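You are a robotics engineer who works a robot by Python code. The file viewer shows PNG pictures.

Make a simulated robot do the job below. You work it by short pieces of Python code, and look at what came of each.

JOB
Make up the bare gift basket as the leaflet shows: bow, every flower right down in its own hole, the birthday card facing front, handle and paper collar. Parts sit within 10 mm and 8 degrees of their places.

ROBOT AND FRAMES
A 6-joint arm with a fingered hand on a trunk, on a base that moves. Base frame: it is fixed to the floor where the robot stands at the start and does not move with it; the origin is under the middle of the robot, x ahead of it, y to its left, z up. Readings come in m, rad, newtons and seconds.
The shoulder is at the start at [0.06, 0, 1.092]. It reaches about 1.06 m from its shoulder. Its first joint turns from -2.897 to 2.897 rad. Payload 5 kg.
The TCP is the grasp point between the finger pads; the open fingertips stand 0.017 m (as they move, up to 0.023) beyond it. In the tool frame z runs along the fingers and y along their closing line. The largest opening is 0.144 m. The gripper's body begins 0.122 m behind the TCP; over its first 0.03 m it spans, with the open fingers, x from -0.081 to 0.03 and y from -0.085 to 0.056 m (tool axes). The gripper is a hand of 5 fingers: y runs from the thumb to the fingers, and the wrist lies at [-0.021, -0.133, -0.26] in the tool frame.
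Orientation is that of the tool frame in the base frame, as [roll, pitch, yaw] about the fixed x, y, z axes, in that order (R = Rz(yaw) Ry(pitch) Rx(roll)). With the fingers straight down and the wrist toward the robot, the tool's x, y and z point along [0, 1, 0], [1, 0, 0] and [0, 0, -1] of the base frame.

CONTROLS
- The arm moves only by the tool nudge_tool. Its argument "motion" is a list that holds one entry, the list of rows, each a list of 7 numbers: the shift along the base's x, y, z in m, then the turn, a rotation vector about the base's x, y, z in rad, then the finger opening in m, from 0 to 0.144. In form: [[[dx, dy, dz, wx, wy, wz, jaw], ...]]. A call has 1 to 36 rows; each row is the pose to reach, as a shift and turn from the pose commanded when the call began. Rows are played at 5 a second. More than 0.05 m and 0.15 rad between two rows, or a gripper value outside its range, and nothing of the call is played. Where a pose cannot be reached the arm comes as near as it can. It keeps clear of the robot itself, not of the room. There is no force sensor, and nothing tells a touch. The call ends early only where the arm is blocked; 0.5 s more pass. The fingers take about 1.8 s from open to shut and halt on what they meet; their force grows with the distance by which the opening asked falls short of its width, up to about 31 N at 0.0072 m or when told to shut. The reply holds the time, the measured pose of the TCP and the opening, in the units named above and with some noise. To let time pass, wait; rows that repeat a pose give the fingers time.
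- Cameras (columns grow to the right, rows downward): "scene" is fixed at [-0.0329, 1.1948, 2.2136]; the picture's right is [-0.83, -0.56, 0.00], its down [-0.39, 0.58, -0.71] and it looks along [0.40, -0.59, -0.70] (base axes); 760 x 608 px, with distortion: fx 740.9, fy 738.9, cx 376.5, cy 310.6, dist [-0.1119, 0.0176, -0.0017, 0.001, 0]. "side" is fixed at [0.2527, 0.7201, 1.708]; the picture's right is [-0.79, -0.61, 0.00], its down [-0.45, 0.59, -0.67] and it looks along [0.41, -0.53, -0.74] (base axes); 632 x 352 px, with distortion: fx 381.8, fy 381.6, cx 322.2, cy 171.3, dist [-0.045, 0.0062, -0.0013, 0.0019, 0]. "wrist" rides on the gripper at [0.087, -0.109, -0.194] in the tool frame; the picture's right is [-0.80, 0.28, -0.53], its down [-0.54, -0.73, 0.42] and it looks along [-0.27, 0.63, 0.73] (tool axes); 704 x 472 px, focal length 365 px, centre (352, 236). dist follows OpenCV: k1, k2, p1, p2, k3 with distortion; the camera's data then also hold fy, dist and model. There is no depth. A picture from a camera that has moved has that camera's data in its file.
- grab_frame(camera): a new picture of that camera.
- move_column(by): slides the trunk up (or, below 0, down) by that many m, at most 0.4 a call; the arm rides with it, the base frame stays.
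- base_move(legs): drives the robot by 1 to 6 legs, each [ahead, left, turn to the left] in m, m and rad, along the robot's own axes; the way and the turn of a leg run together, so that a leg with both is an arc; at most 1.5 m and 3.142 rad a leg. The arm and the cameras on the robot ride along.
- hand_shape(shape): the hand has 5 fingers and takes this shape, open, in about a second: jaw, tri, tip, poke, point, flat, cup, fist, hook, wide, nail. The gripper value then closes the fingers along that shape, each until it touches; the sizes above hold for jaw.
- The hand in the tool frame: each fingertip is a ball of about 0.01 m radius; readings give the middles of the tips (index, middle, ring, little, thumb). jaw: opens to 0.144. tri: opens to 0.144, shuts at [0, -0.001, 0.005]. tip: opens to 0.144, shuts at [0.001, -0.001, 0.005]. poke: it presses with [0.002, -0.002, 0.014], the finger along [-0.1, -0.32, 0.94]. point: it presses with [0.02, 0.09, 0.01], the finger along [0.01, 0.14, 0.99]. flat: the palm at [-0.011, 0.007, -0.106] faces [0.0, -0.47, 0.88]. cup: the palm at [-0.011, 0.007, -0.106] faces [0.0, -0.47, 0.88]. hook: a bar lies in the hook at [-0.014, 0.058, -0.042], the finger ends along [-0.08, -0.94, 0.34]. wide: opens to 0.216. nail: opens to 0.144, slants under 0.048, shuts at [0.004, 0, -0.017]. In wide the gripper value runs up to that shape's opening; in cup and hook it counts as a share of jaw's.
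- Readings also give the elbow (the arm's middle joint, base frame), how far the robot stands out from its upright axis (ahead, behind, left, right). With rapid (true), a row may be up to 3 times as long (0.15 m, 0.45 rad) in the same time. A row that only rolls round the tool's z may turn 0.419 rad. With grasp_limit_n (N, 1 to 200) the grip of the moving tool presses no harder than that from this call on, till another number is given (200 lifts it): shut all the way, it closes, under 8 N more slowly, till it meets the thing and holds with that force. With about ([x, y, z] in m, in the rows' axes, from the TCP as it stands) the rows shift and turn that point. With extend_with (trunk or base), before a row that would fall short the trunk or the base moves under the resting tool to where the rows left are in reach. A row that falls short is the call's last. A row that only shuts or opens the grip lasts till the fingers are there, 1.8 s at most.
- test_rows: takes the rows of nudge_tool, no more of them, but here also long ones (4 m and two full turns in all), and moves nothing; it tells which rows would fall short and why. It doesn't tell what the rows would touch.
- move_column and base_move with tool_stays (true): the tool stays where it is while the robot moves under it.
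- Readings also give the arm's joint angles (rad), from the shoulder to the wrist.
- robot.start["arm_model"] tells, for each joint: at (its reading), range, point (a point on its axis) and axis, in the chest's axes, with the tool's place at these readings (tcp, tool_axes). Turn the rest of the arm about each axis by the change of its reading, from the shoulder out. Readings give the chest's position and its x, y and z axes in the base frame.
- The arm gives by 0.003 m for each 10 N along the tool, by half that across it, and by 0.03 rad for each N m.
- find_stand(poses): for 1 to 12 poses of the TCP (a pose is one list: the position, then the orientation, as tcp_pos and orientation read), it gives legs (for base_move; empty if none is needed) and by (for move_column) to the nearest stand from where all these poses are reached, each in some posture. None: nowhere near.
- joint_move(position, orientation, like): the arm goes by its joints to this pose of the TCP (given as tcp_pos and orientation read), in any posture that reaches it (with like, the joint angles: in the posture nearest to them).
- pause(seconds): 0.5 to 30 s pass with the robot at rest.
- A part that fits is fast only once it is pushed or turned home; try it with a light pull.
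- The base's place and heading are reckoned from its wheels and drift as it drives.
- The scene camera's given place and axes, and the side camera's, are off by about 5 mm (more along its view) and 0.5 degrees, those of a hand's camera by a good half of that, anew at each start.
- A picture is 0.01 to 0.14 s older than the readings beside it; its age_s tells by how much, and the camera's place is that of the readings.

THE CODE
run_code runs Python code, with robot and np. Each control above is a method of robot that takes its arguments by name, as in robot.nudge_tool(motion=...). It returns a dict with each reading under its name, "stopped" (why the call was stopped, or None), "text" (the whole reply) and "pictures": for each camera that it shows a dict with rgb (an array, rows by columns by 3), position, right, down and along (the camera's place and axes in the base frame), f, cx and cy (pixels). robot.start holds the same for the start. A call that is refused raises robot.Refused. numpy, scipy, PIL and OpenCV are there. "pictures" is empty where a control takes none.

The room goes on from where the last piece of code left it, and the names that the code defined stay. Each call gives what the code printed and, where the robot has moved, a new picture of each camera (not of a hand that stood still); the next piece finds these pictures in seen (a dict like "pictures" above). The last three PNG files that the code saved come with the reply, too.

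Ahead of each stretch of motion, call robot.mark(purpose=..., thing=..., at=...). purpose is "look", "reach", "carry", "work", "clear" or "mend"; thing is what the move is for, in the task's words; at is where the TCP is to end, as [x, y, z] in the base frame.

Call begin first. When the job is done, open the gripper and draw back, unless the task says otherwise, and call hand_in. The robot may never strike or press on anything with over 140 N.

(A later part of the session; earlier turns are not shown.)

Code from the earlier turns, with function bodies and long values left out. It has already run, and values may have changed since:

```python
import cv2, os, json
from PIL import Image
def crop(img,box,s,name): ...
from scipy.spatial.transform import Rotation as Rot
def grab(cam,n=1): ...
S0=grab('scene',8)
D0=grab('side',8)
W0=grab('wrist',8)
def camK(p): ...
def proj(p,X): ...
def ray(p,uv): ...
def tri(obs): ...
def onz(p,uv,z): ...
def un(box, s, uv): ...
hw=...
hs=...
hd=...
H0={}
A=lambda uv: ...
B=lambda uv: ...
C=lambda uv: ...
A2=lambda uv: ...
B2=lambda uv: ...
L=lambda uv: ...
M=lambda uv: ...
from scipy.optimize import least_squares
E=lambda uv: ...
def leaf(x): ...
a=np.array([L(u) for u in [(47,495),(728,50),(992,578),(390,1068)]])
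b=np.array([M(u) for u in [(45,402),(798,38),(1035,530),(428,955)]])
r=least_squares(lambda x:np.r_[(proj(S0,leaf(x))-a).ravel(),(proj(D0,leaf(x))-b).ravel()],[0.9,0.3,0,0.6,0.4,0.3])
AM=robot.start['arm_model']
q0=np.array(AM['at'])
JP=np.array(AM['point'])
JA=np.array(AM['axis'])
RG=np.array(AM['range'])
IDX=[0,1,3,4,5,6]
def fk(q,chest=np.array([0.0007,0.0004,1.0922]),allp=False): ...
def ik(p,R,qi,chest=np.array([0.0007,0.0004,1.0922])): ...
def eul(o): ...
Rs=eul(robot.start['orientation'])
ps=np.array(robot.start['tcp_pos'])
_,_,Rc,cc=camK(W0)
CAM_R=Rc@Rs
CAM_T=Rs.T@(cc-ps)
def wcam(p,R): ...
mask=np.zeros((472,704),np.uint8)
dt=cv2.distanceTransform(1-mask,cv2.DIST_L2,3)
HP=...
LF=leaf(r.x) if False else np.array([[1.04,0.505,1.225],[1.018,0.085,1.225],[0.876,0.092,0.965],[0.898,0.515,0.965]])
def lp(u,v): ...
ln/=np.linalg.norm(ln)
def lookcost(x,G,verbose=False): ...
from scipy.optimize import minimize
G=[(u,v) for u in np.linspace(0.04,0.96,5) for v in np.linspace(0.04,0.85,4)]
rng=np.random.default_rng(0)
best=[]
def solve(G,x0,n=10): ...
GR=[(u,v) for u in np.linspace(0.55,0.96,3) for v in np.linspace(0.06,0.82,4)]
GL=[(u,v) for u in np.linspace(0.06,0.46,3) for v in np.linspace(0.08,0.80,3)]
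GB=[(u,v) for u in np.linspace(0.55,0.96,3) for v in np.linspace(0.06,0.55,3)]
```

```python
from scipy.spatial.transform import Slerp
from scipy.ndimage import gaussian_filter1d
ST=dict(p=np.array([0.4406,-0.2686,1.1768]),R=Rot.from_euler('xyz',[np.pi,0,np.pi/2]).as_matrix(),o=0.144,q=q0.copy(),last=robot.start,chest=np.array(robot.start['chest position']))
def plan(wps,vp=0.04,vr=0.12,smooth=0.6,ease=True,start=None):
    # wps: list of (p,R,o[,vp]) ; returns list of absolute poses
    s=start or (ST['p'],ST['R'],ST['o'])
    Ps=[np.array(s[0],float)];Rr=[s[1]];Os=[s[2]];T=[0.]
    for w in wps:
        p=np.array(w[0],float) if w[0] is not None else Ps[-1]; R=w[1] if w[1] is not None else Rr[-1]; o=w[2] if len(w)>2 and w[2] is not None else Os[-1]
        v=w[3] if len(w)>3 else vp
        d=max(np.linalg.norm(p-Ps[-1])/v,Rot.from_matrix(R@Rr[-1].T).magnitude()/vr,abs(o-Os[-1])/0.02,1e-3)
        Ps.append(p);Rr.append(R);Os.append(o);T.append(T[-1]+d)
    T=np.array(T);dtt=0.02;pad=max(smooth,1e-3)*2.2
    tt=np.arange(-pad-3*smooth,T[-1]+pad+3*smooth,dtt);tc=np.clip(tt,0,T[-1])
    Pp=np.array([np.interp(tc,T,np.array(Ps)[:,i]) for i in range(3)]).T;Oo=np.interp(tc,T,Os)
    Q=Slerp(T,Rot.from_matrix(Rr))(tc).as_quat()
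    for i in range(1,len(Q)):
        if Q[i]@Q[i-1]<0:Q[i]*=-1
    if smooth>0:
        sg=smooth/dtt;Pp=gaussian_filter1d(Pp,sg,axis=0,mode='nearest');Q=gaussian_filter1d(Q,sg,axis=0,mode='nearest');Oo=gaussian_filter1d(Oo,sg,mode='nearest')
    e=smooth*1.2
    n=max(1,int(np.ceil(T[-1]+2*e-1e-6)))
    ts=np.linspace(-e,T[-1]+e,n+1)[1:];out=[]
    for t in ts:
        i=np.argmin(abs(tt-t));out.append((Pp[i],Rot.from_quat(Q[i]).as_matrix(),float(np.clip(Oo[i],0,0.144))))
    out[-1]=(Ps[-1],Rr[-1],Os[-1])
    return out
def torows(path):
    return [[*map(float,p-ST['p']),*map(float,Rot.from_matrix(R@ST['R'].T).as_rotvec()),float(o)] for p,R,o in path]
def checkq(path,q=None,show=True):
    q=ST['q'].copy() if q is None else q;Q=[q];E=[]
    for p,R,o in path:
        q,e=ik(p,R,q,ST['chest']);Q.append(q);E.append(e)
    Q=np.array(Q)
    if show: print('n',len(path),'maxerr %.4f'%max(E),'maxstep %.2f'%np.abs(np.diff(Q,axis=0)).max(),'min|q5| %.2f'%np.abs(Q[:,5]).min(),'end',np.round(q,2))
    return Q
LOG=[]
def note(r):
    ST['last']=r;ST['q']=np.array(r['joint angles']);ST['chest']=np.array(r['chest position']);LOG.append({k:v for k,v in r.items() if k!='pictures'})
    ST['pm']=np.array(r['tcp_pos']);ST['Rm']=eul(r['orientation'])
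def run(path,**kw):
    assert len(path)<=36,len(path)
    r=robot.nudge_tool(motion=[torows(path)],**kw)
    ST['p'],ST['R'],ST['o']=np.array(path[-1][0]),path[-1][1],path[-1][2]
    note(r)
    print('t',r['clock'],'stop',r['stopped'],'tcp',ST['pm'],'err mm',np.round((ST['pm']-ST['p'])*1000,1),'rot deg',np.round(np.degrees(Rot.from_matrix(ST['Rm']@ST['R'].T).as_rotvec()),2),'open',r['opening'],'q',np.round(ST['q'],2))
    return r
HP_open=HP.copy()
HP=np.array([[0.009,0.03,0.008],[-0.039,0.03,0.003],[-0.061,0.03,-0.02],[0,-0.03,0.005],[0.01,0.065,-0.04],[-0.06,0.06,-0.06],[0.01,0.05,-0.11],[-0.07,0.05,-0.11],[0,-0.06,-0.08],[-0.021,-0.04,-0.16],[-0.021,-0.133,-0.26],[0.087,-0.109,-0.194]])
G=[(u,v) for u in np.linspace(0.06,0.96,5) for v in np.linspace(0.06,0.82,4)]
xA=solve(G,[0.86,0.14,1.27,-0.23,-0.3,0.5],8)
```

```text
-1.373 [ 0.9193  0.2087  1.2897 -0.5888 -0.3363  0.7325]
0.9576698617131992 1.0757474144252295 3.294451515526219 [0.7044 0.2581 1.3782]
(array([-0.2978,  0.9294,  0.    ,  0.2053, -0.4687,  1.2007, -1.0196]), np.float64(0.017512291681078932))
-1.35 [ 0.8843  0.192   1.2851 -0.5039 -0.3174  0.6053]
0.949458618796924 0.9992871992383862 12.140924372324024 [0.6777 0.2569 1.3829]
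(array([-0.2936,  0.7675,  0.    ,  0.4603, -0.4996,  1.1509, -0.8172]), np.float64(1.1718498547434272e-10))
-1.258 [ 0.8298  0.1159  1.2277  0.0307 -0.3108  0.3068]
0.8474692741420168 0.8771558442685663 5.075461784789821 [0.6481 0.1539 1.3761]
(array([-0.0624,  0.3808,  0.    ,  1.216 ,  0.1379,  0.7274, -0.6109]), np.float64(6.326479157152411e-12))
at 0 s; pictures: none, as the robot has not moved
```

```python
G2=[(0.08,0.38),(0.08,0.52),(0.3,0.45),(0.33,0.75),(0.58,0.8),(0.93,0.8),(0.94,0.45),(0.94,0.08),(0.58,0.08),(0.33,0.08),(0.6,0.45)]
xA=solve(G2,[0.87,0.14,1.22,-0.23,-0.35,0.4],8)
xR=solve(GR,[0.85,0.05,1.15,0,-0.4,0.1],8)
```

```text
-1.627 [ 0.8902  0.123   1.1879 -0.0864 -0.3197  0.3139]
1.0963782217262863 1.119373644031773 3.6278422859088724 [0.7052 0.1792 1.326 ]
(array([-0.1086,  0.5727,  0.    ,  1.0235, -0.0437,  0.6925, -0.5065]), np.float64(3.7515831759529936e-08))
-1.61 [ 0.8956  0.1047  1.1885 -0.0522 -0.317   0.3561]
1.0910819180558444 1.1029552781417256 4.808873309104636 [0.7095 0.1486 1.3296]
(array([-0.0561,  0.6019,  0.    ,  0.976 ,  0.0955,  0.746 , -0.6796]), np.float64(3.120151292260193e-08))
-1.588 [ 0.924   0.1692  1.2465 -0.3423 -0.2566  0.537 ]
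1.0950982666985298 1.1074444937544106 4.511916814223648 [0.7316 0.2303 1.3719]
(array([-0.2102,  0.9627,  0.    ,  0.2053, -0.3865,  1.2462, -0.8152]), np.float64(0.01609306196759552))
-1.749 [ 0.8525  0.0622  1.0963  0.2225 -0.4429 -0.1571]
1.1576338490340101 1.2530702116664558 2.7757058686532274 [0.6803 0.1346 1.2433]
(array([-0.038 ,  0.3852,  0.    ,  1.6272, -0.3198,  0.0417,  0.5863]), np.float64(1.0035691593884352e-10))
-1.743 [ 0.8671  0.058   1.1263 -0.0057 -0.3668  0.0876]
1.153426157489511 1.2226404927042482 4.336255330500058 [0.6901 0.1348 1.2651]
(array([-0.0373,  0.4405,  0.    ,  1.4061,  0.0186,  0.3286, -0.2224]), np.float64(3.504288393675876e-11))
-1.73 [ 0.858   0.0393  1.1149  0.1158 -0.3838  0.0496]
1.1542281229020104 1.19985862881079 4.267298623347927 [0.6804 0.1008 1.2603]
(array([ 0.0304,  0.4174,  0.    ,  1.4889,  0.5337,  0.2848, -0.6246]), np.float64(9.664198894243847e-09))
at 0 s; pictures: none, as the robot has not moved
```

```python
R0=ST['R'].copy()
pL=np.array([0.882,0.123,1.19]);RL=Rot.from_rotvec([-0.0864,-0.3197,0.3139]).as_matrix()@R0
path=plan([([0.66,-0.07,1.205],Rot.from_rotvec([-0.043,-0.16,0.157]).as_matrix()@R0,0.08),(pL,RL,0.04)],vp=0.045)
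checkq(path);print(robot.test_rows(motion=[torows(path)])['text'])
robot.mark(purpose='look',thing='leaflet',at=list(pL))
r=run(path);print(r['text']);print(r['pictures'].keys())
W1=grab('wrist',8);W1['tcp']=(ST['pm'],ST['Rm'])
crop(W1['rgb'],(0,0,400,472),3,'a.png')
```

```text
n 15 maxerr 0.0000 maxstep 0.12 min|q5| 0.67 end [-0.11  0.54  0.    1.06 -0.04  0.68 -0.5 ]
every row is in reach
fingertips at the last pose, as now bent (base frame): [[0.954, 0.157, 1.208], [0.962, 0.133, 1.211], [0.968, 0.112, 1.22], [0.963, 0.091, 1.246], [0.808, 0.096, 1.162]]
t 4.2 stop None tcp [0.8804 0.1226 1.1903] err mm [-1.6 -0.4  0.3] rot deg [-0.21  0.12  0.02] open 0.0397 q [-0.11  0.54  0.    1.07 -0.04  0.68 -0.51]
clock: 4.2
tcp_pos: [0.8804, 0.1226, 1.1903]
orientation: [2.842, 0.136, 1.868]
opening: 0.0397
shape: jaw
fingertips: [[0.0075, 0.0295, 0.0063], [-0.0153, 0.0298, 0.0044], [-0.0393, 0.0311, 0.0001], [-0.0606, 0.0344, -0.0169], [-0.0012, -0.0311, 0.0038]]
joint angles: [-0.108, 0.536, 0.0, 1.07, -0.04, 0.682, -0.51]
elbow: [0.2721, 0.0242, 1.3774]
joints allow a turn about the tool's z of: [1.222, -0.698]
trunk travel left (down, up): [-0.501, 0.089]
robot x, y, heading: [0.0036, 0.0019, 0.003]
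stands out: [0.953, 0.319, 0.319, 0.319]
chest position: [0.0017, 0.0009, 1.0911]
chest axes: [[1.0, 0.0, -0.0016], [0.0, 1.0, -0.0006], [0.0016, 0.0006, 1.0]]
dict_keys([])
at 4 s; pictures: scene, wrist, side, a.png
```

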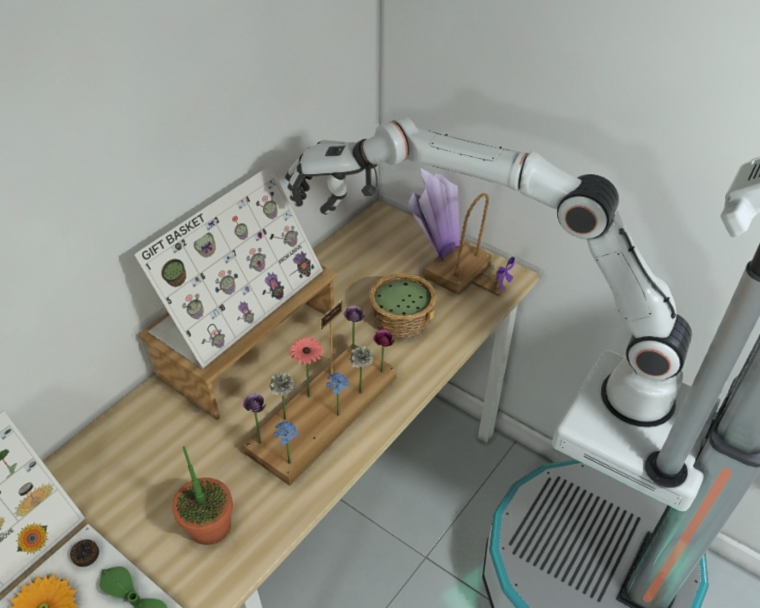

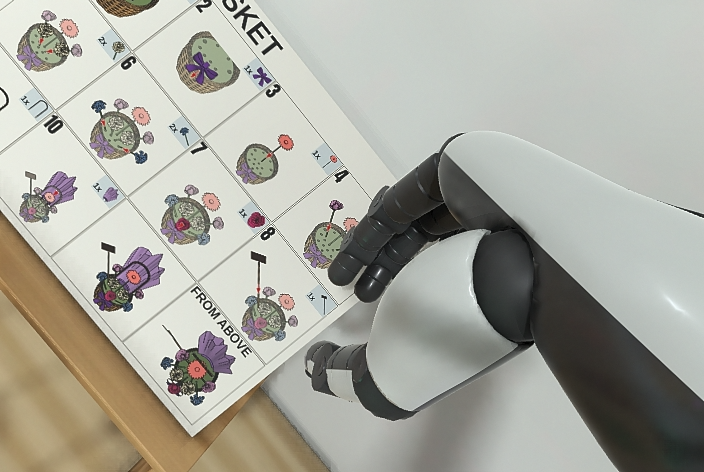

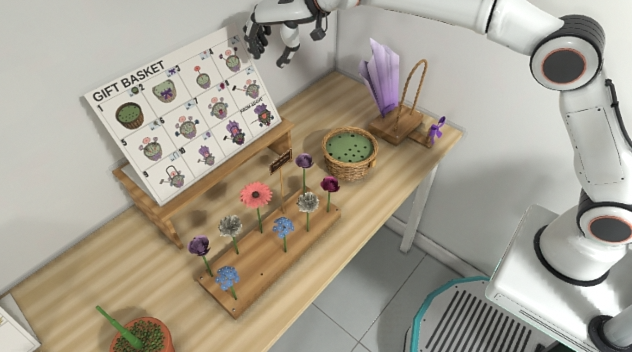

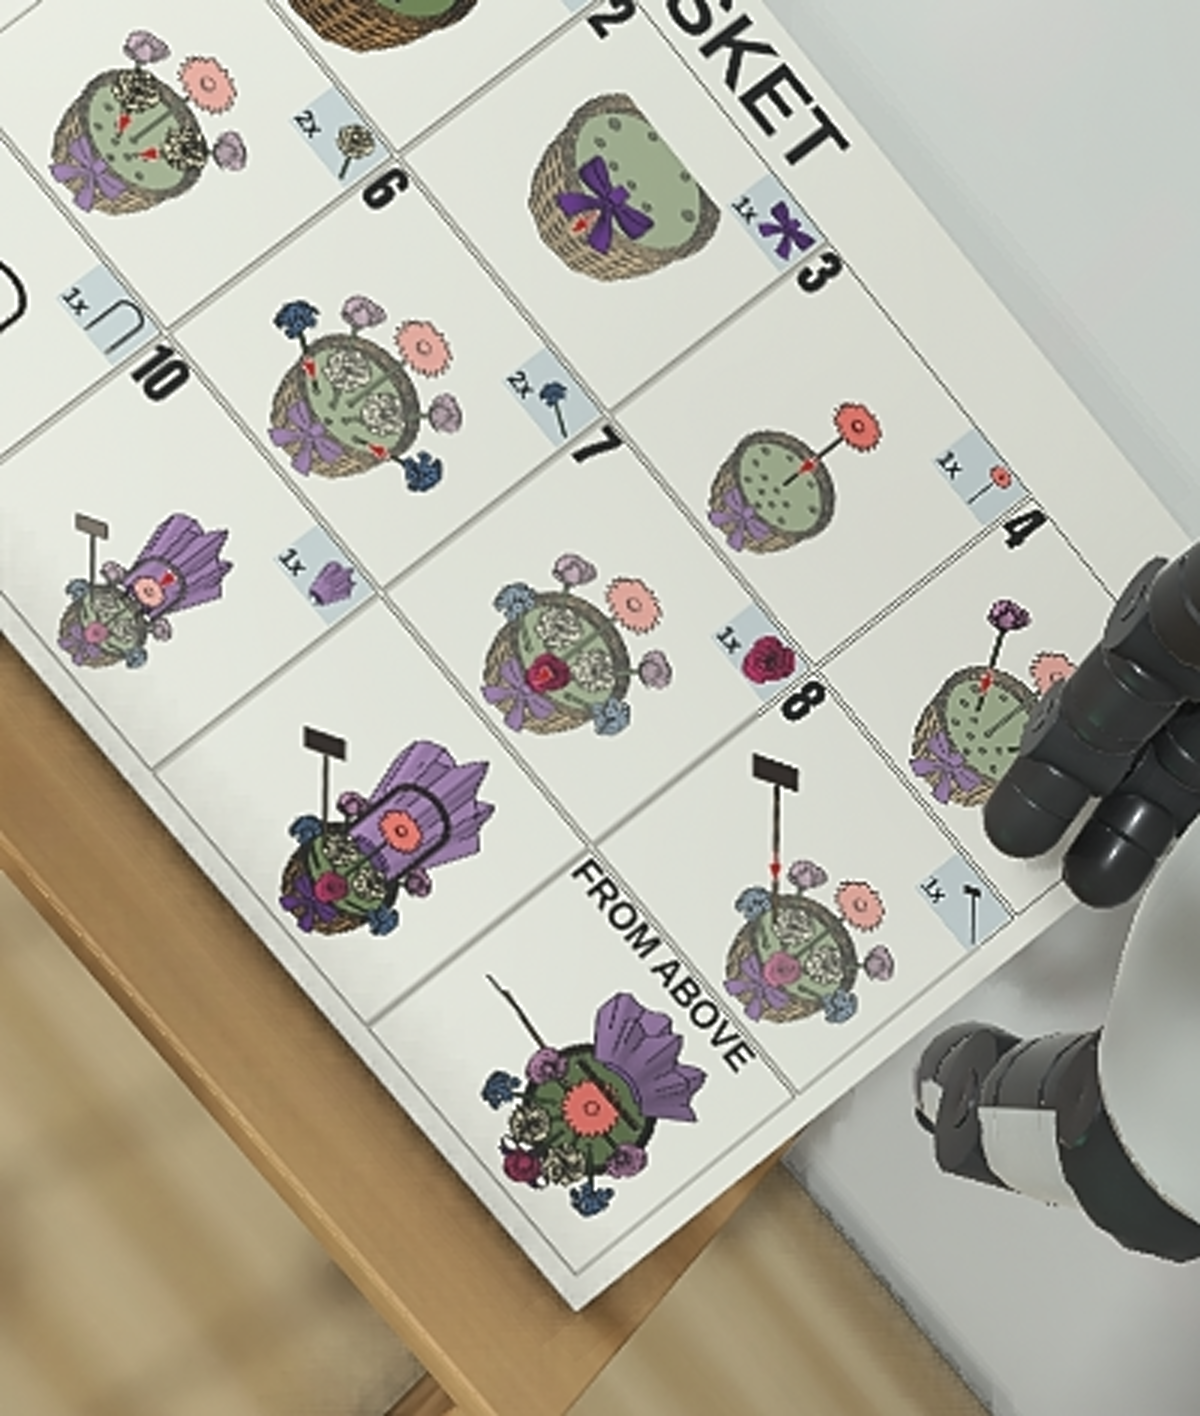

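```python
gp={(1,1):(398,158),(1,2):(166,331),(2,0):(830,243),(2,1):(610,412),(2,2):(384,593),(2,3):(156,772),(3,0):(1031,497),(3,1):(817,668),(3,2):(595,843),(3,3):(371,1026),(4,2):(795,1092),(4,1):(1015,915),(4,3):(577,1273)}
gk=np.array(list(gp.keys()),float);gv=np.array([un((0,0),3,v) for v in gp.values()])
def gmodel(x,k):
    c=x[:3];R=Rot.from_rotvec(x[3:6]).as_matrix()
    u=R@np.array([0,-1,0]);v=R@np.array([-0.48,0,-0.877])
    return c+np.outer(k[:,0]*0.1,u)+np.outer(k[:,1]*x[6],v)
rr=least_squares(lambda x:(proj(W1,gmodel(x,gk))-gv).ravel(),[1.0,0.5,1.2,0,0,0,0.085]);print(rr.x,np.round(rr.fun,1));LX=rr.x
def panel(P,i,j,s=9000,x=None,interp=cv2.INTER_LANCZOS4):
    x=LX if x is None else x
    w=int(0.1*s);h=int(x[6]*s)
    U,V=np.meshgrid(i+(np.arange(w)+.5)/w,j+(np.arange(h)+.5)/h)
    X=gmodel(x,np.c_[U.ravel(),V.ravel()]);K,d,R,c=camK(P);Xc=(X-c)@R.T
    mx=(Xc[:,0]/Xc[:,2]*K[0,0]+K[0,2]).reshape(h,w).astype(np.float32);my=(Xc[:,1]/Xc[:,2]*K[1,1]+K[1,2]).reshape(h,w).astype(np.float32)
    return cv2.remap(P['rgb'],mx,my,interp)
W1b=grab('wrist',16);W1['rgb']=((W1['rgb'].astype(float)+2*W1b['rgb'])/3).astype(np.uint8)
Image.fromarray(np.vstack([np.hstack([panel(W1,2,2,7000),panel(W1,3,2,7000)]),np.hstack([panel(W1,2,1,7000),panel(W1,3,1,7000)])])).save('a.png')
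Image.fromarray(np.vstack([np.hstack([panel(W1,2,0,7000),panel(W1,3,0,7000)]),np.hstack([panel(W1,0,1,7000),panel(W1,1,1,7000)])])).save('b.png')
Image.fromarray(np.hstack([panel(W1,1,0,7000),panel(W1,1,2,7000)])).save('c.png')
```

```text
[ 1.035   0.5064  1.1963  0.0028  0.0254 -0.0467  0.0871] [ 0.1 -0.4  0.7  0.6  0.2 -0.1 -0.4  1.3 -0.2 -0.4 -0.7 -0.3  0.3 -0.5 -0.8  0.2 -0.5  0.6 -0.8 -0.6  1.3 -0.   0.2  0.2  0.5 -0.6]
at 4 s; pictures: a.png, b.png, c.png
```

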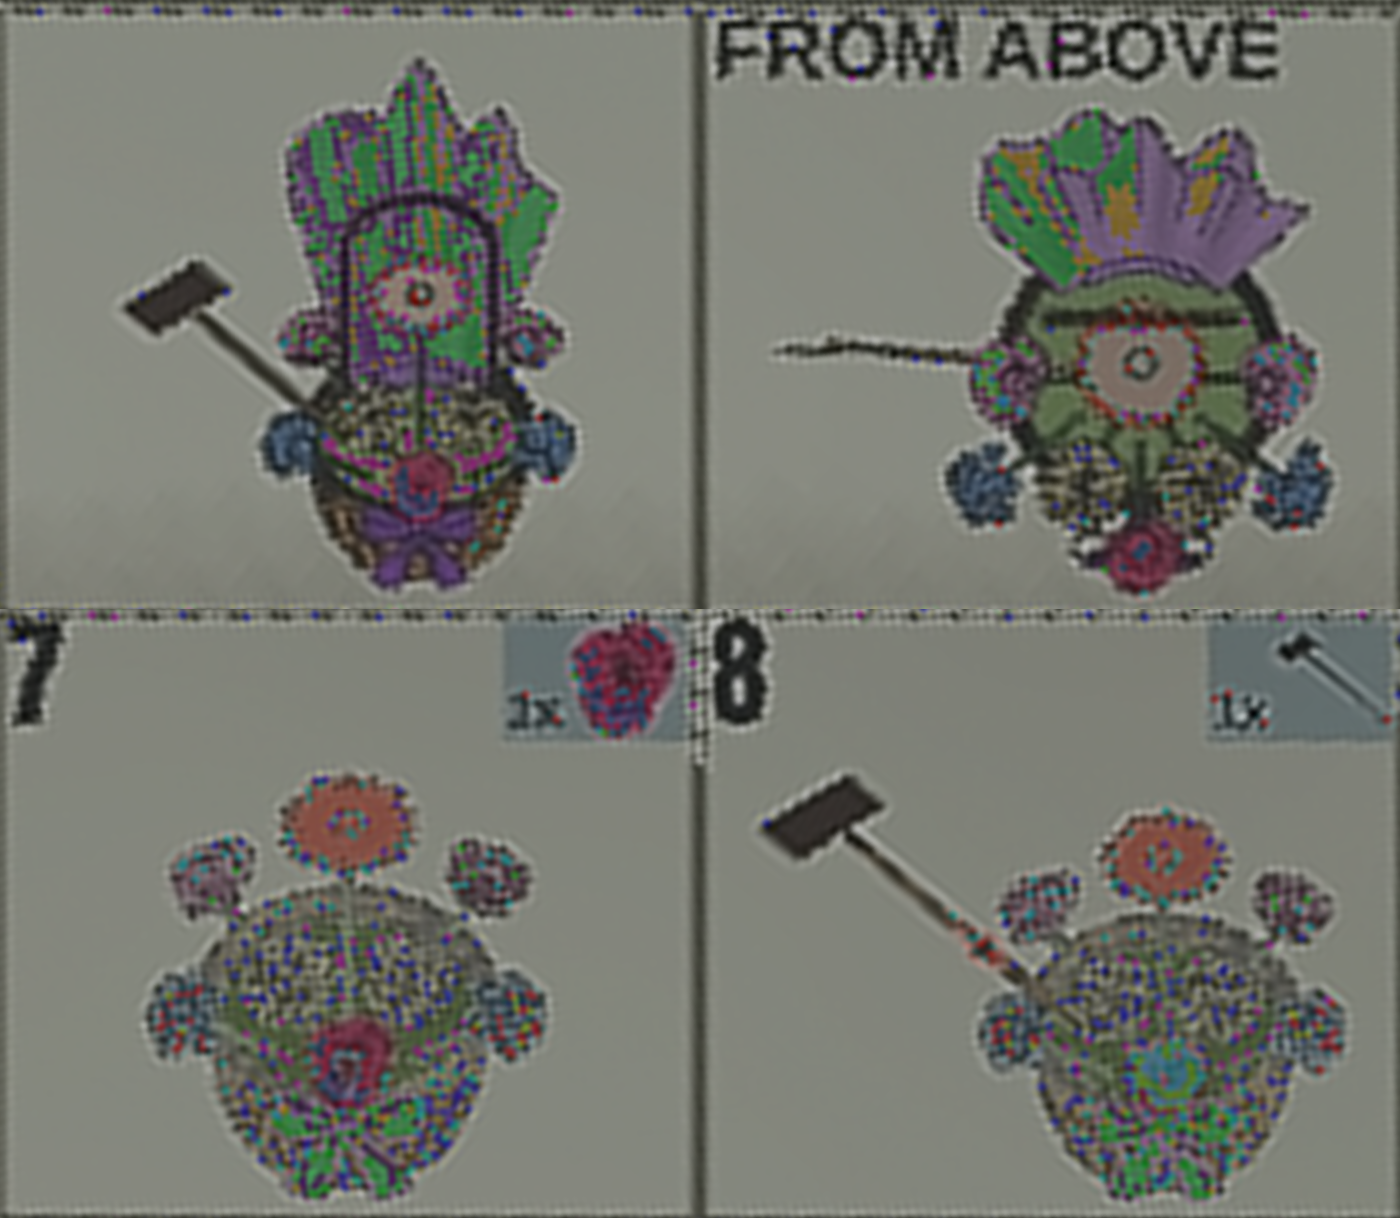

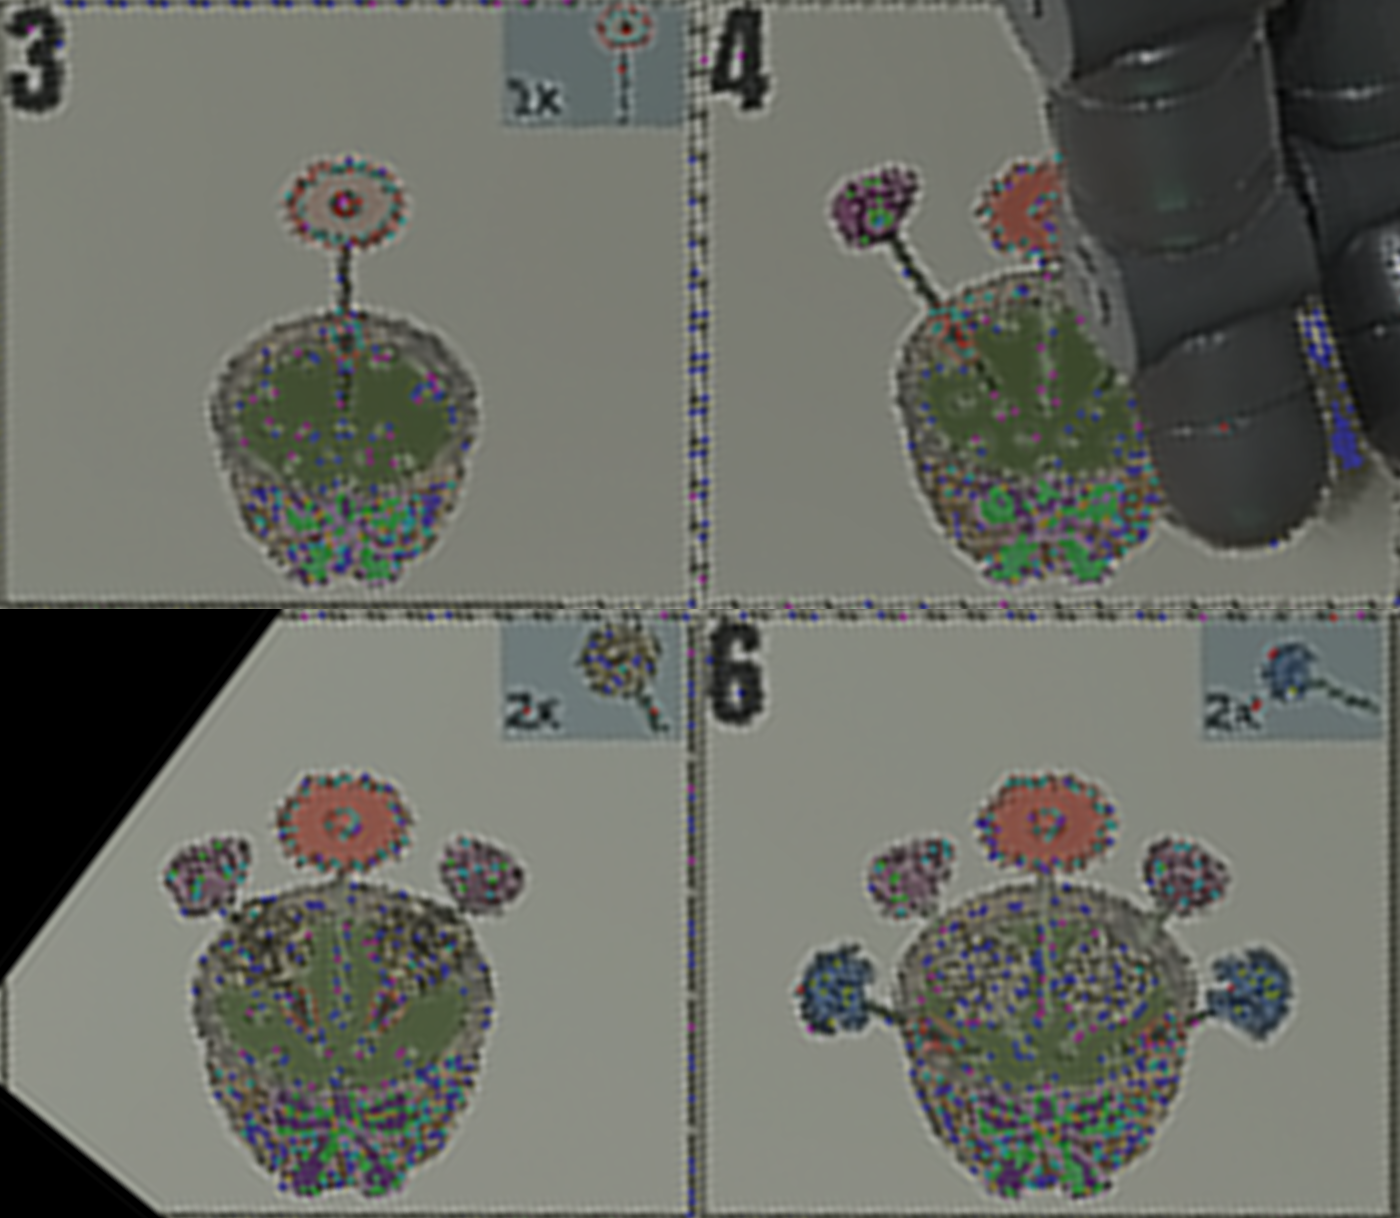

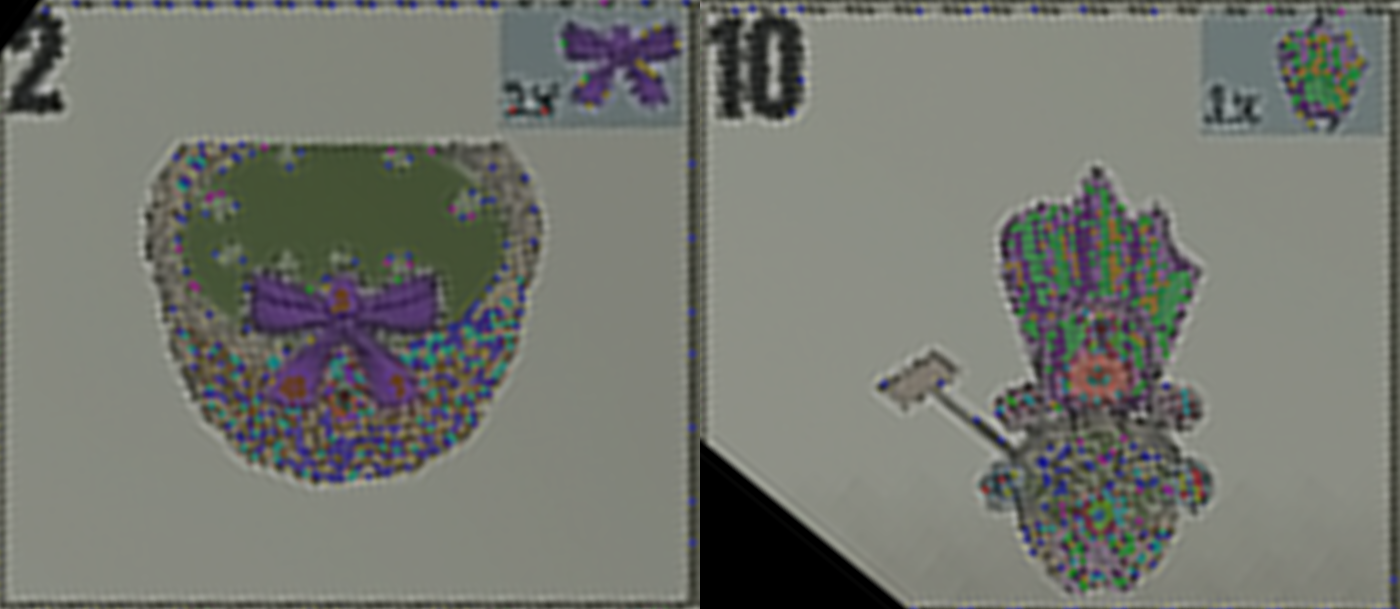

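```python
W1=grab('wrist',16);W1['tcp']=(ST['pm'],ST['Rm'])
Image.fromarray(np.vstack([np.hstack([panel(W1,2,2,7000),panel(W1,3,2,7000)]),np.hstack([panel(W1,2,1,7000),panel(W1,3,1,7000)])])).save('a.png')
Image.fromarray(np.vstack([np.hstack([panel(W1,2,0,7000),panel(W1,3,0,7000)]),np.hstack([panel(W1,0,1,7000),panel(W1,1,1,7000)])])).save('b.png')
Image.fromarray(np.hstack([panel(W1,1,0,7000),panel(W1,1,2,7000)])).save('c.png')
```

```text
at 4 s; pictures: a.png, b.png, c.png
```

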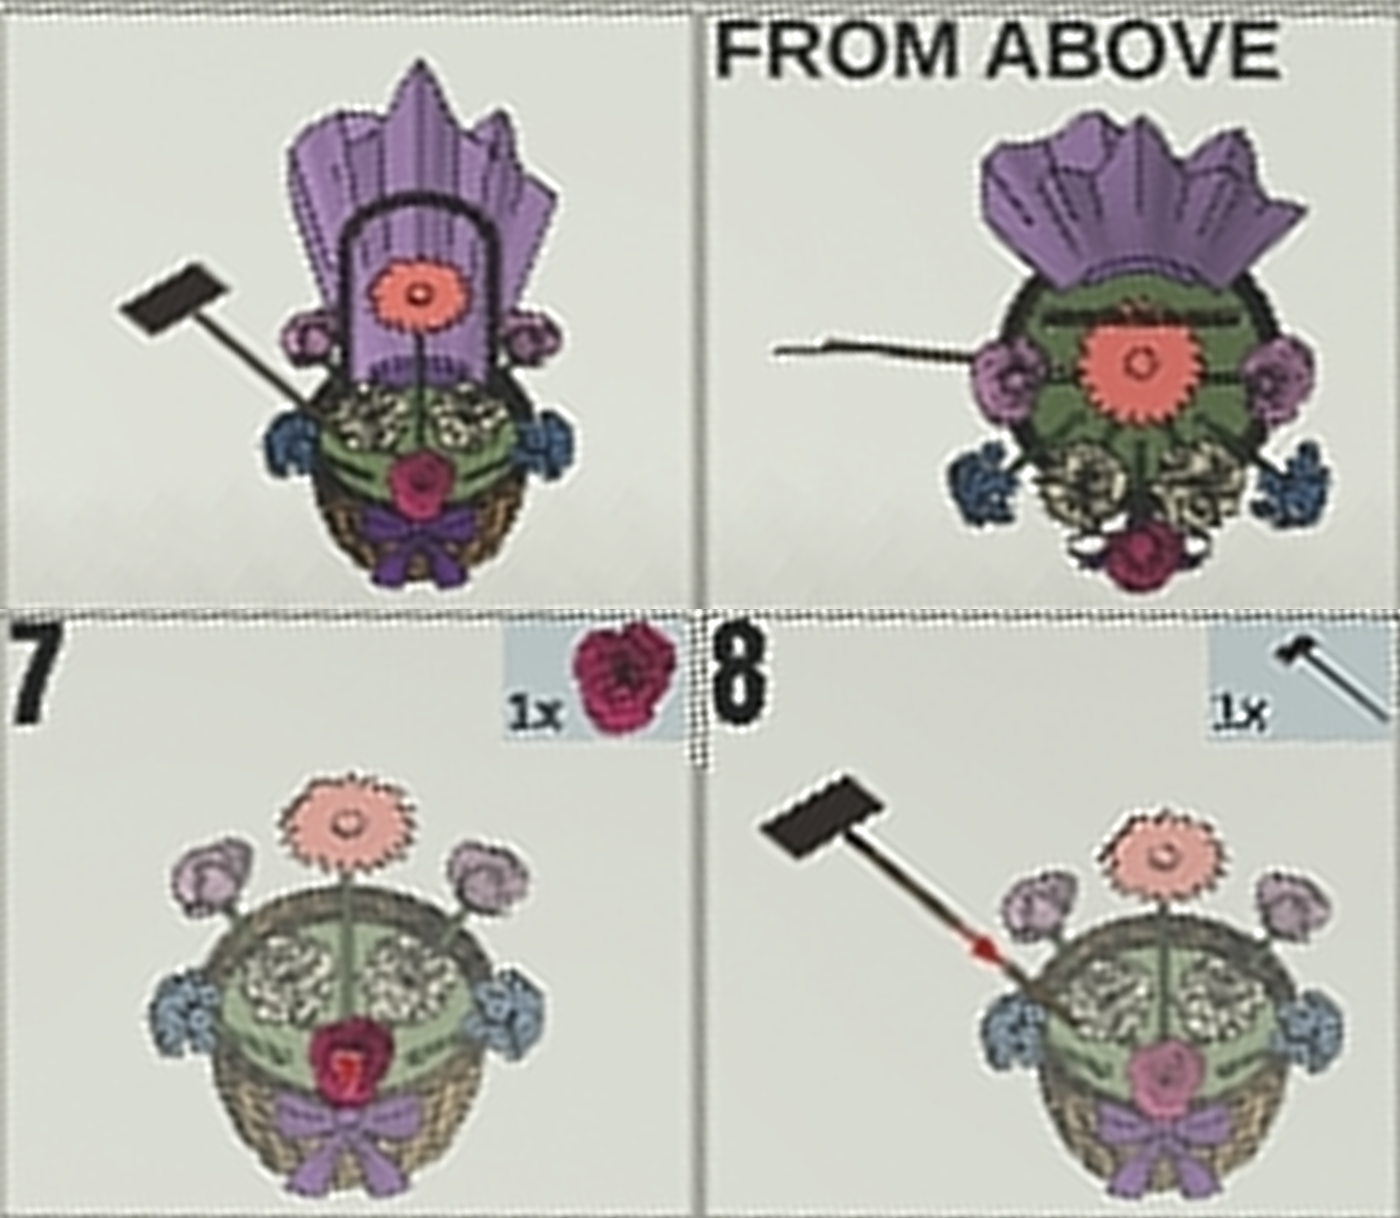

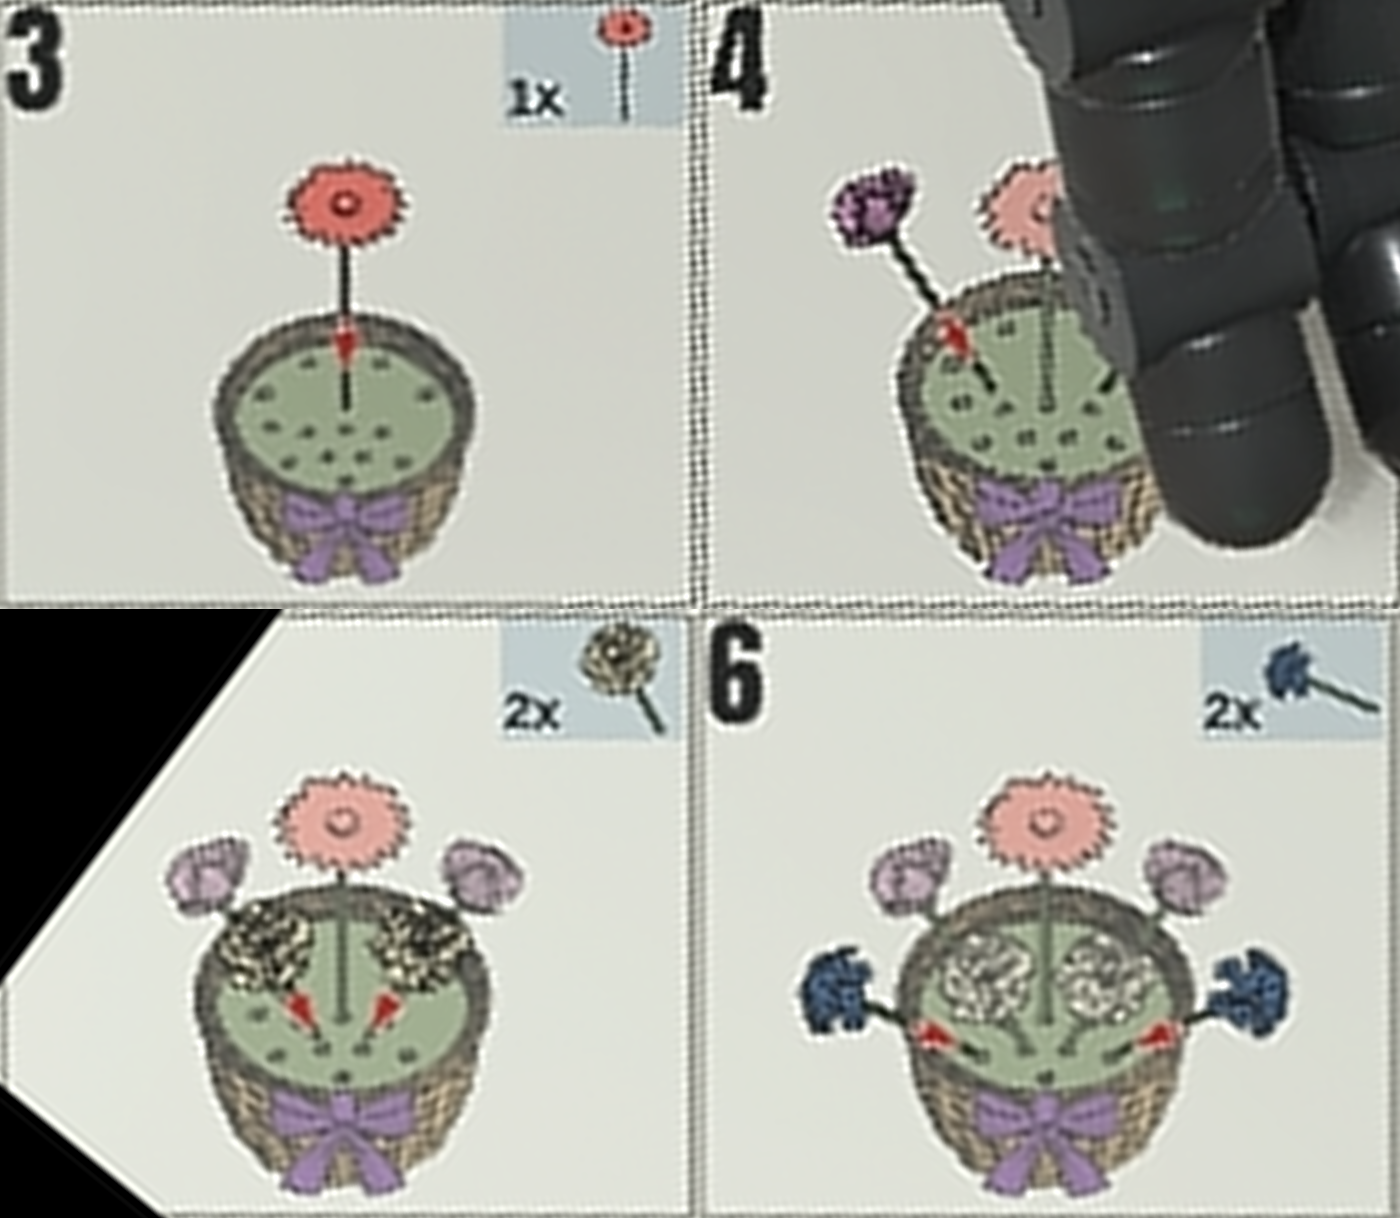

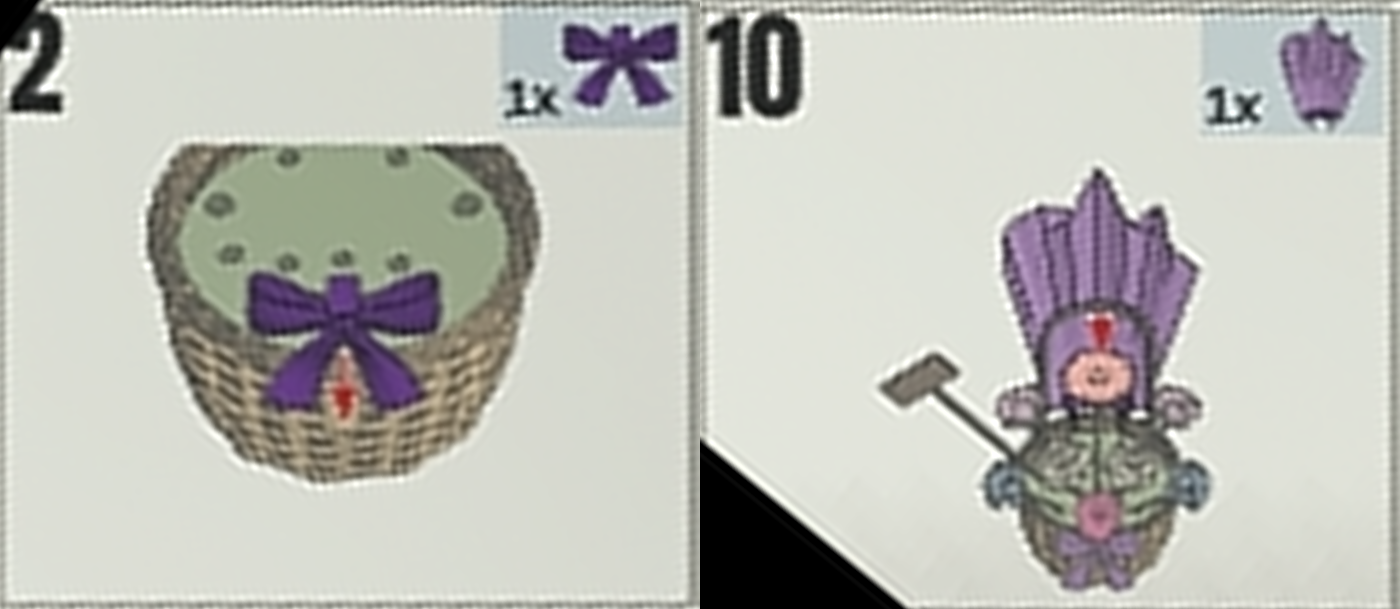

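```python
p1=np.array([0.615,-0.055,0.985])
path=plan([([0.72,0.0,1.12],Rot.from_rotvec([-0.03,-0.12,0.12]).as_matrix()@R0,0.04),(p1,R0,0.04)],vp=0.045)
checkq(path)
print(proj(wcam(p1,R0),[H0['ger'],[0.6,0.008,0.884],H0['hL'],H0['hR']]))
robot.mark(purpose='reach',thing='bow',at=[0.53,-0.25,0.89])
r=run(path)
def wgrab(n=6):
    w=grab('wrist',n);w['tcp']=(ST['pm'].copy(),ST['Rm'].copy());w['cmd']=(ST['p'].copy(),ST['R'].copy());return w
W2=wgrab()
crop(W2['rgb'],(20,150,340,472),4,'a.png')
```

```text
n 11 maxerr 0.0000 maxstep 0.13 min|q5| 0.41 end [ 0.18  0.07  0.    2.09  0.21  0.41 -0.55]
[[265.06   243.7737]
 [209.0156 327.6549]
 [233.0904 186.8511]
 [324.9694 252.5696]]
t 7.4 stop None tcp [ 0.6151 -0.0553  0.9855] err mm [ 0.1 -0.3  0.5] rot deg [-0.23  0.03  0.3 ] open 0.0395 q [ 0.18  0.07  0.    2.09  0.21  0.41 -0.55]
at 7 s; pictures: scene, wrist, side, a.png
```

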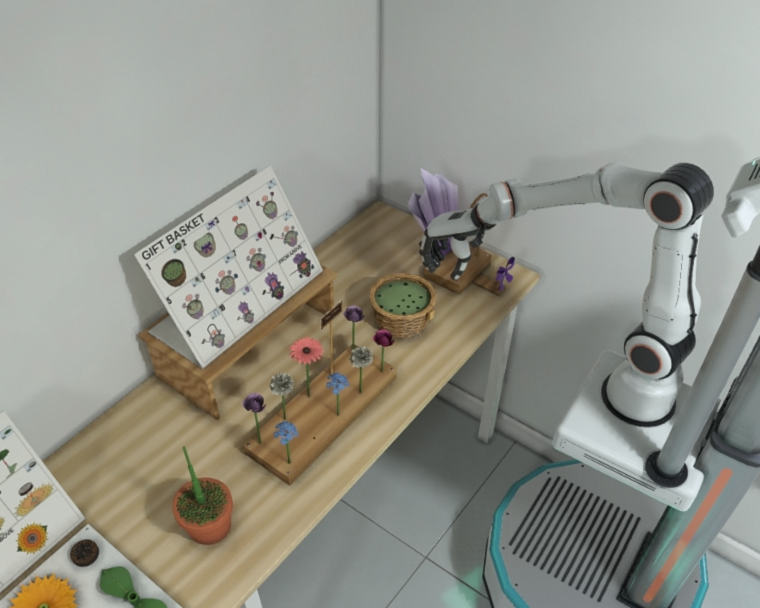

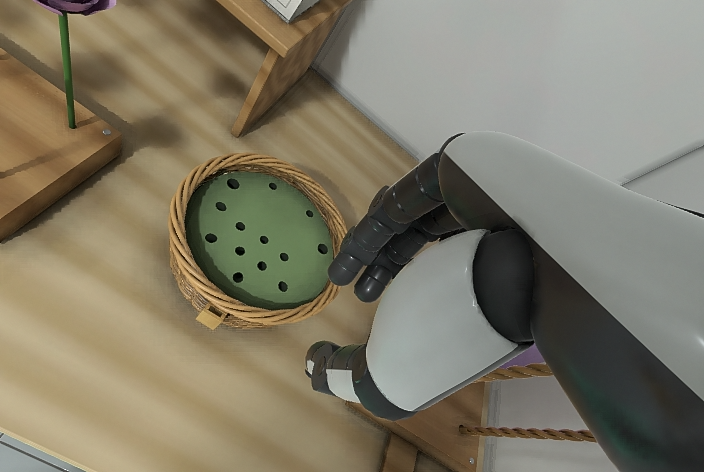

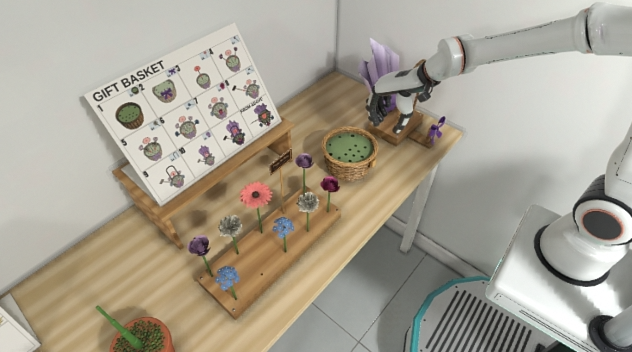

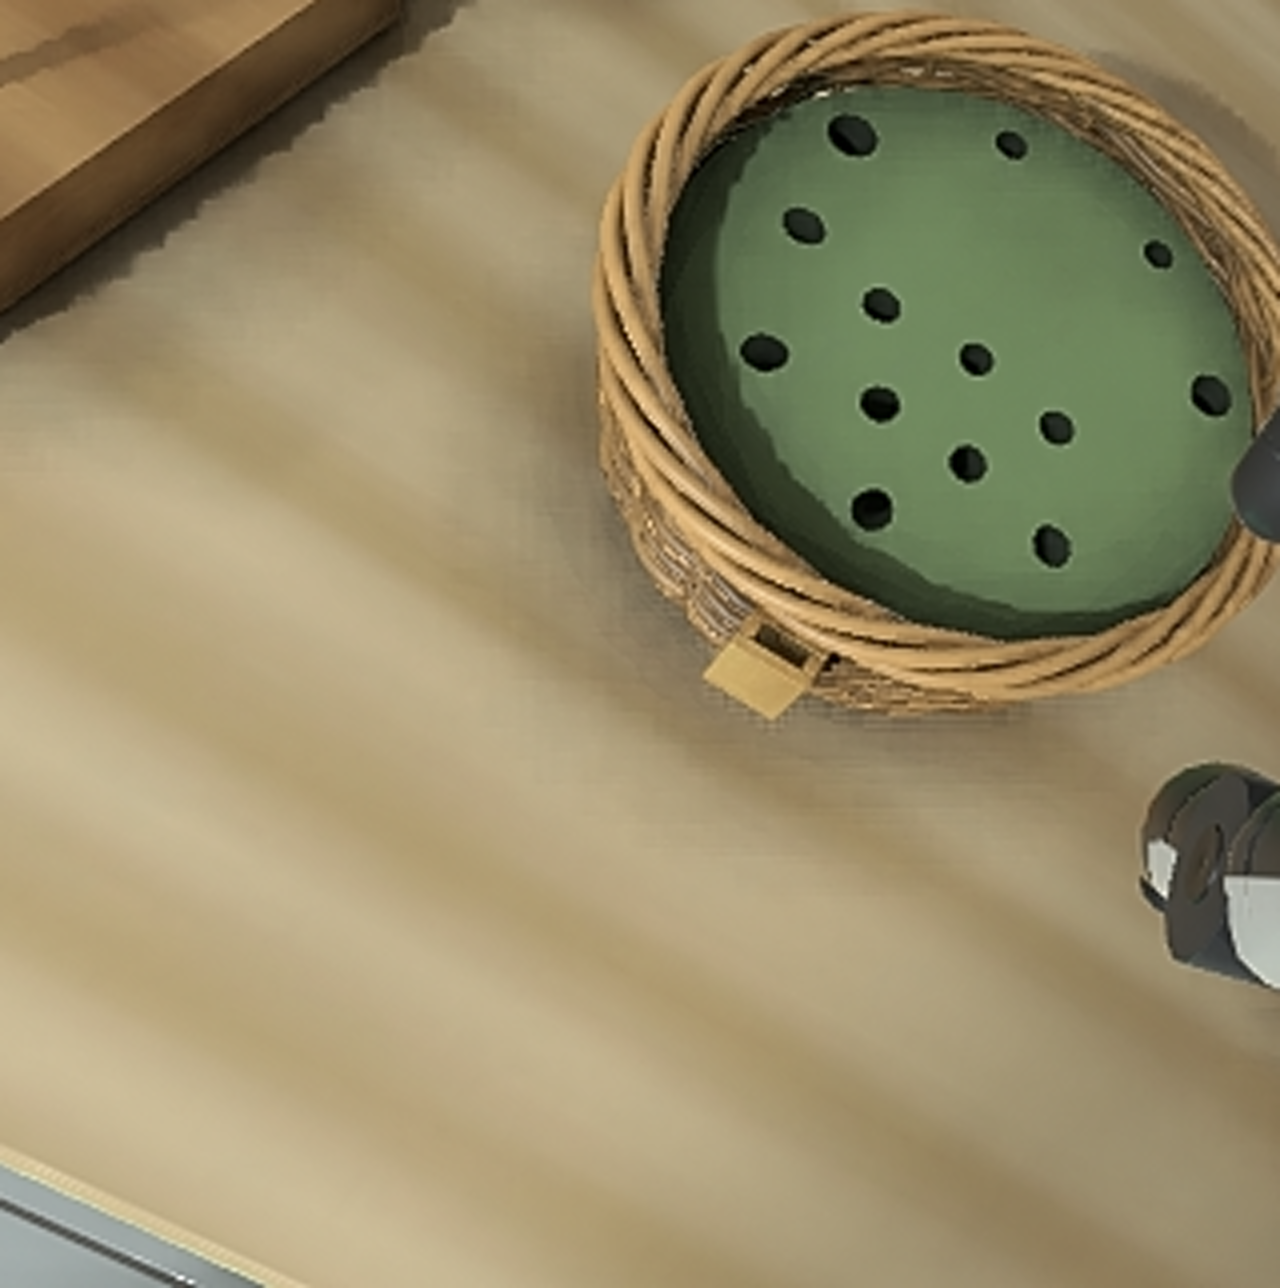

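```python
ps_=[robot.grab_frame(camera='wrist')['pictures']['wrist'] for i in range(6)]
for p in ps_: print(p['position'],p['right'],p['along'],p['age_s'])
c_=wcam(ST['pm'],ST['Rm']);print('meas',c_['position'],c_['right'],c_['along'])
c_=wcam(ST['p'],ST['R']);print('cmd',c_['position'],c_['right'],c_['along'])
c_=wcam(*fk(ST['q'],ST['chest']));print('fk',c_['position'],c_['right'],c_['along'])
def blob(P,uv,r):
    g=P['rgb'][:,:,1].astype(float);u,v=uv
    for it in range(4):
        x0,y0=int(round(u)),int(round(v));R_=int(r+3)
        ys,xs=np.mgrid[y0-R_:y0+R_+1,x0-R_:x0+R_+1];pat=g[ys,xs];d=np.hypot(xs-u,ys-v)
        bg=np.median(pat[(d>r)&(d<r+2)]);lo=np.percentile(pat[d<r*0.6],50)
        w=np.clip((bg-pat)/(bg-lo+1e-6),0,1);w=np.clip((w-0.25)/0.5,0,1)*(d<r)
        u,v=(w*xs).sum()/w.sum(),(w*ys).sum()/w.sum()
    return np.array([u,v])
h2={'hL':(852,135),'cL':(1011,145),'cR':(1158,254),'hR':(1210,395),'card':(803,226),'pL':(881,305),'ger':(976,359),'pR':(1056,427),'bL':(763,352),'gL':(880,403),'gR':(967,464),'bR':(1052,546),'red':(872,509)}
OBS={}
VIEW={'S':S0,'D':D0,'W0':W0,'W1':W1,'W2':W2}
def addobs(name,view,uv): OBS.setdefault(name,{})[view]=np.array(uv,float)
for k in hw:
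    big=k[0]=='h'
    addobs(k,'W0',blob(W0,C(hw[k]),6.5 if big else 5.5));addobs(k,'W2',blob(W2,un((20,150),4,h2[k]),8 if big else 7))
    addobs(k,'S',blob(S0,A(hs[k]),3) if k not in('hL',) else A(hs[k]));addobs(k,'D',blob(D0,B(hd[k]),2.8) if k not in('hL',) else B(hd[k]))
    print(k,*tri([(W0,OBS[k]['W0']),(W2,OBS[k]['W2'])]),np.round(OBS[k]['S']-A(hs[k]),1),np.round(OBS[k]['D']-B(hd[k]),1))
crop(W2['rgb'],(185,295,245,345),16,'a.png');crop(W0['rgb'],(75,140,125,185),16,'b.png')
```

```text
[0.5052 0.033  1.1777] [ 0.2884 -0.7924  0.5376] [ 0.628  -0.2674 -0.7309] 0.037
[0.5052 0.033  1.1777] [ 0.2884 -0.7924  0.5376] [ 0.628  -0.2674 -0.7309] 0.037
[0.5052 0.033  1.1777] [ 0.2884 -0.7924  0.5376] [ 0.628  -0.2674 -0.7309] 0.037
[0.5052 0.033  1.1777] [ 0.2884 -0.7924  0.5376] [ 0.628  -0.2674 -0.7309] 0.037
[0.5052 0.033  1.1777] [ 0.2884 -0.7924  0.5376] [ 0.628  -0.2674 -0.7309] 0.037
[0.5052 0.033  1.1777] [ 0.2884 -0.7924  0.5376] [ 0.628  -0.2674 -0.7309] 0.037
meas [0.5066 0.0333 1.1775] [ 0.2892 -0.7928  0.5365] [ 0.6276 -0.2662 -0.7316]
cmd [0.5068 0.0334 1.1773] [ 0.2848 -0.7964  0.5335] [ 0.6266 -0.2665 -0.7323]
fk [0.5051 0.0342 1.1776] [ 0.2901 -0.7919  0.5374] [ 0.6286 -0.2658 -0.7309]
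hL [0.7281 0.0579 0.8817] [array([ 0.1, -0.1]), array([-0.1,  0.2])] [0. 0.] [0. 0.]
cL [0.7537 0.0257 0.8829] [array([-0.2,  0.2]), array([ 0.3, -0.3])] [-1.6 -0.8] [-1.4 -1.3]
cR [ 0.7534 -0.0213  0.8807] [array([-0.2,  0.3]), array([ 0.3, -0.4])] [-0.8 -1.7] [-1.2 -1.2]
hR [ 0.7236 -0.0506  0.88  ] [array([ 0.1, -0.1]), array([-0.2,  0.2])] [ 0.1 -0.2] [-0.1 -0.1]
card [0.6989 0.0541 0.8816] [array([ 0.2, -0.1]), array([-0.2,  0.2])] [-0.2  0.3] [-0.2  0.8]
pL [0.6925 0.0301 0.8811] [array([ 0.1, -0.1]), array([-0.2,  0.2])] [-0.1  0.1] [0.1 0. ]
ger [0.6942 0.0055 0.8808] [array([ 0.1, -0.1]), array([-0.2,  0.2])] [0.  0.1] [-0.1 -0. ]
pR [ 0.6902 -0.019   0.8806] [array([ 0.1, -0.1]), array([-0.2,  0.2])] [-0.1 -0.1] [0.  0.1]
bL [0.6662 0.0448 0.8815] [array([ 0.2, -0.1]), array([-0.3,  0.2])] [0.1 0.2] [-0.1  0.2]
gL [0.6705 0.0185 0.8811] [array([ 0.2, -0.1]), array([-0.3,  0.3])] [-0.1 -0.2] [-0.   0.1]
gR [ 0.6695 -0.005   0.8807] [array([ 0.2, -0.1]), array([-0.2,  0.2])] [-0.2 -0.1] [-0.   0.1]
bR [ 0.6629 -0.0308  0.8805] [array([ 0.2, -0.1]), array([-0.2,  0.2])] [-0. -0.] [ 0.1 -0.1]
red [0.6477 0.0079 0.8807] [array([ 0.4, -0.2]), array([-0.6,  0.5])] [0.8 1.4] [1.2 1.5]
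at 7 s; pictures: a.png, b.png
```

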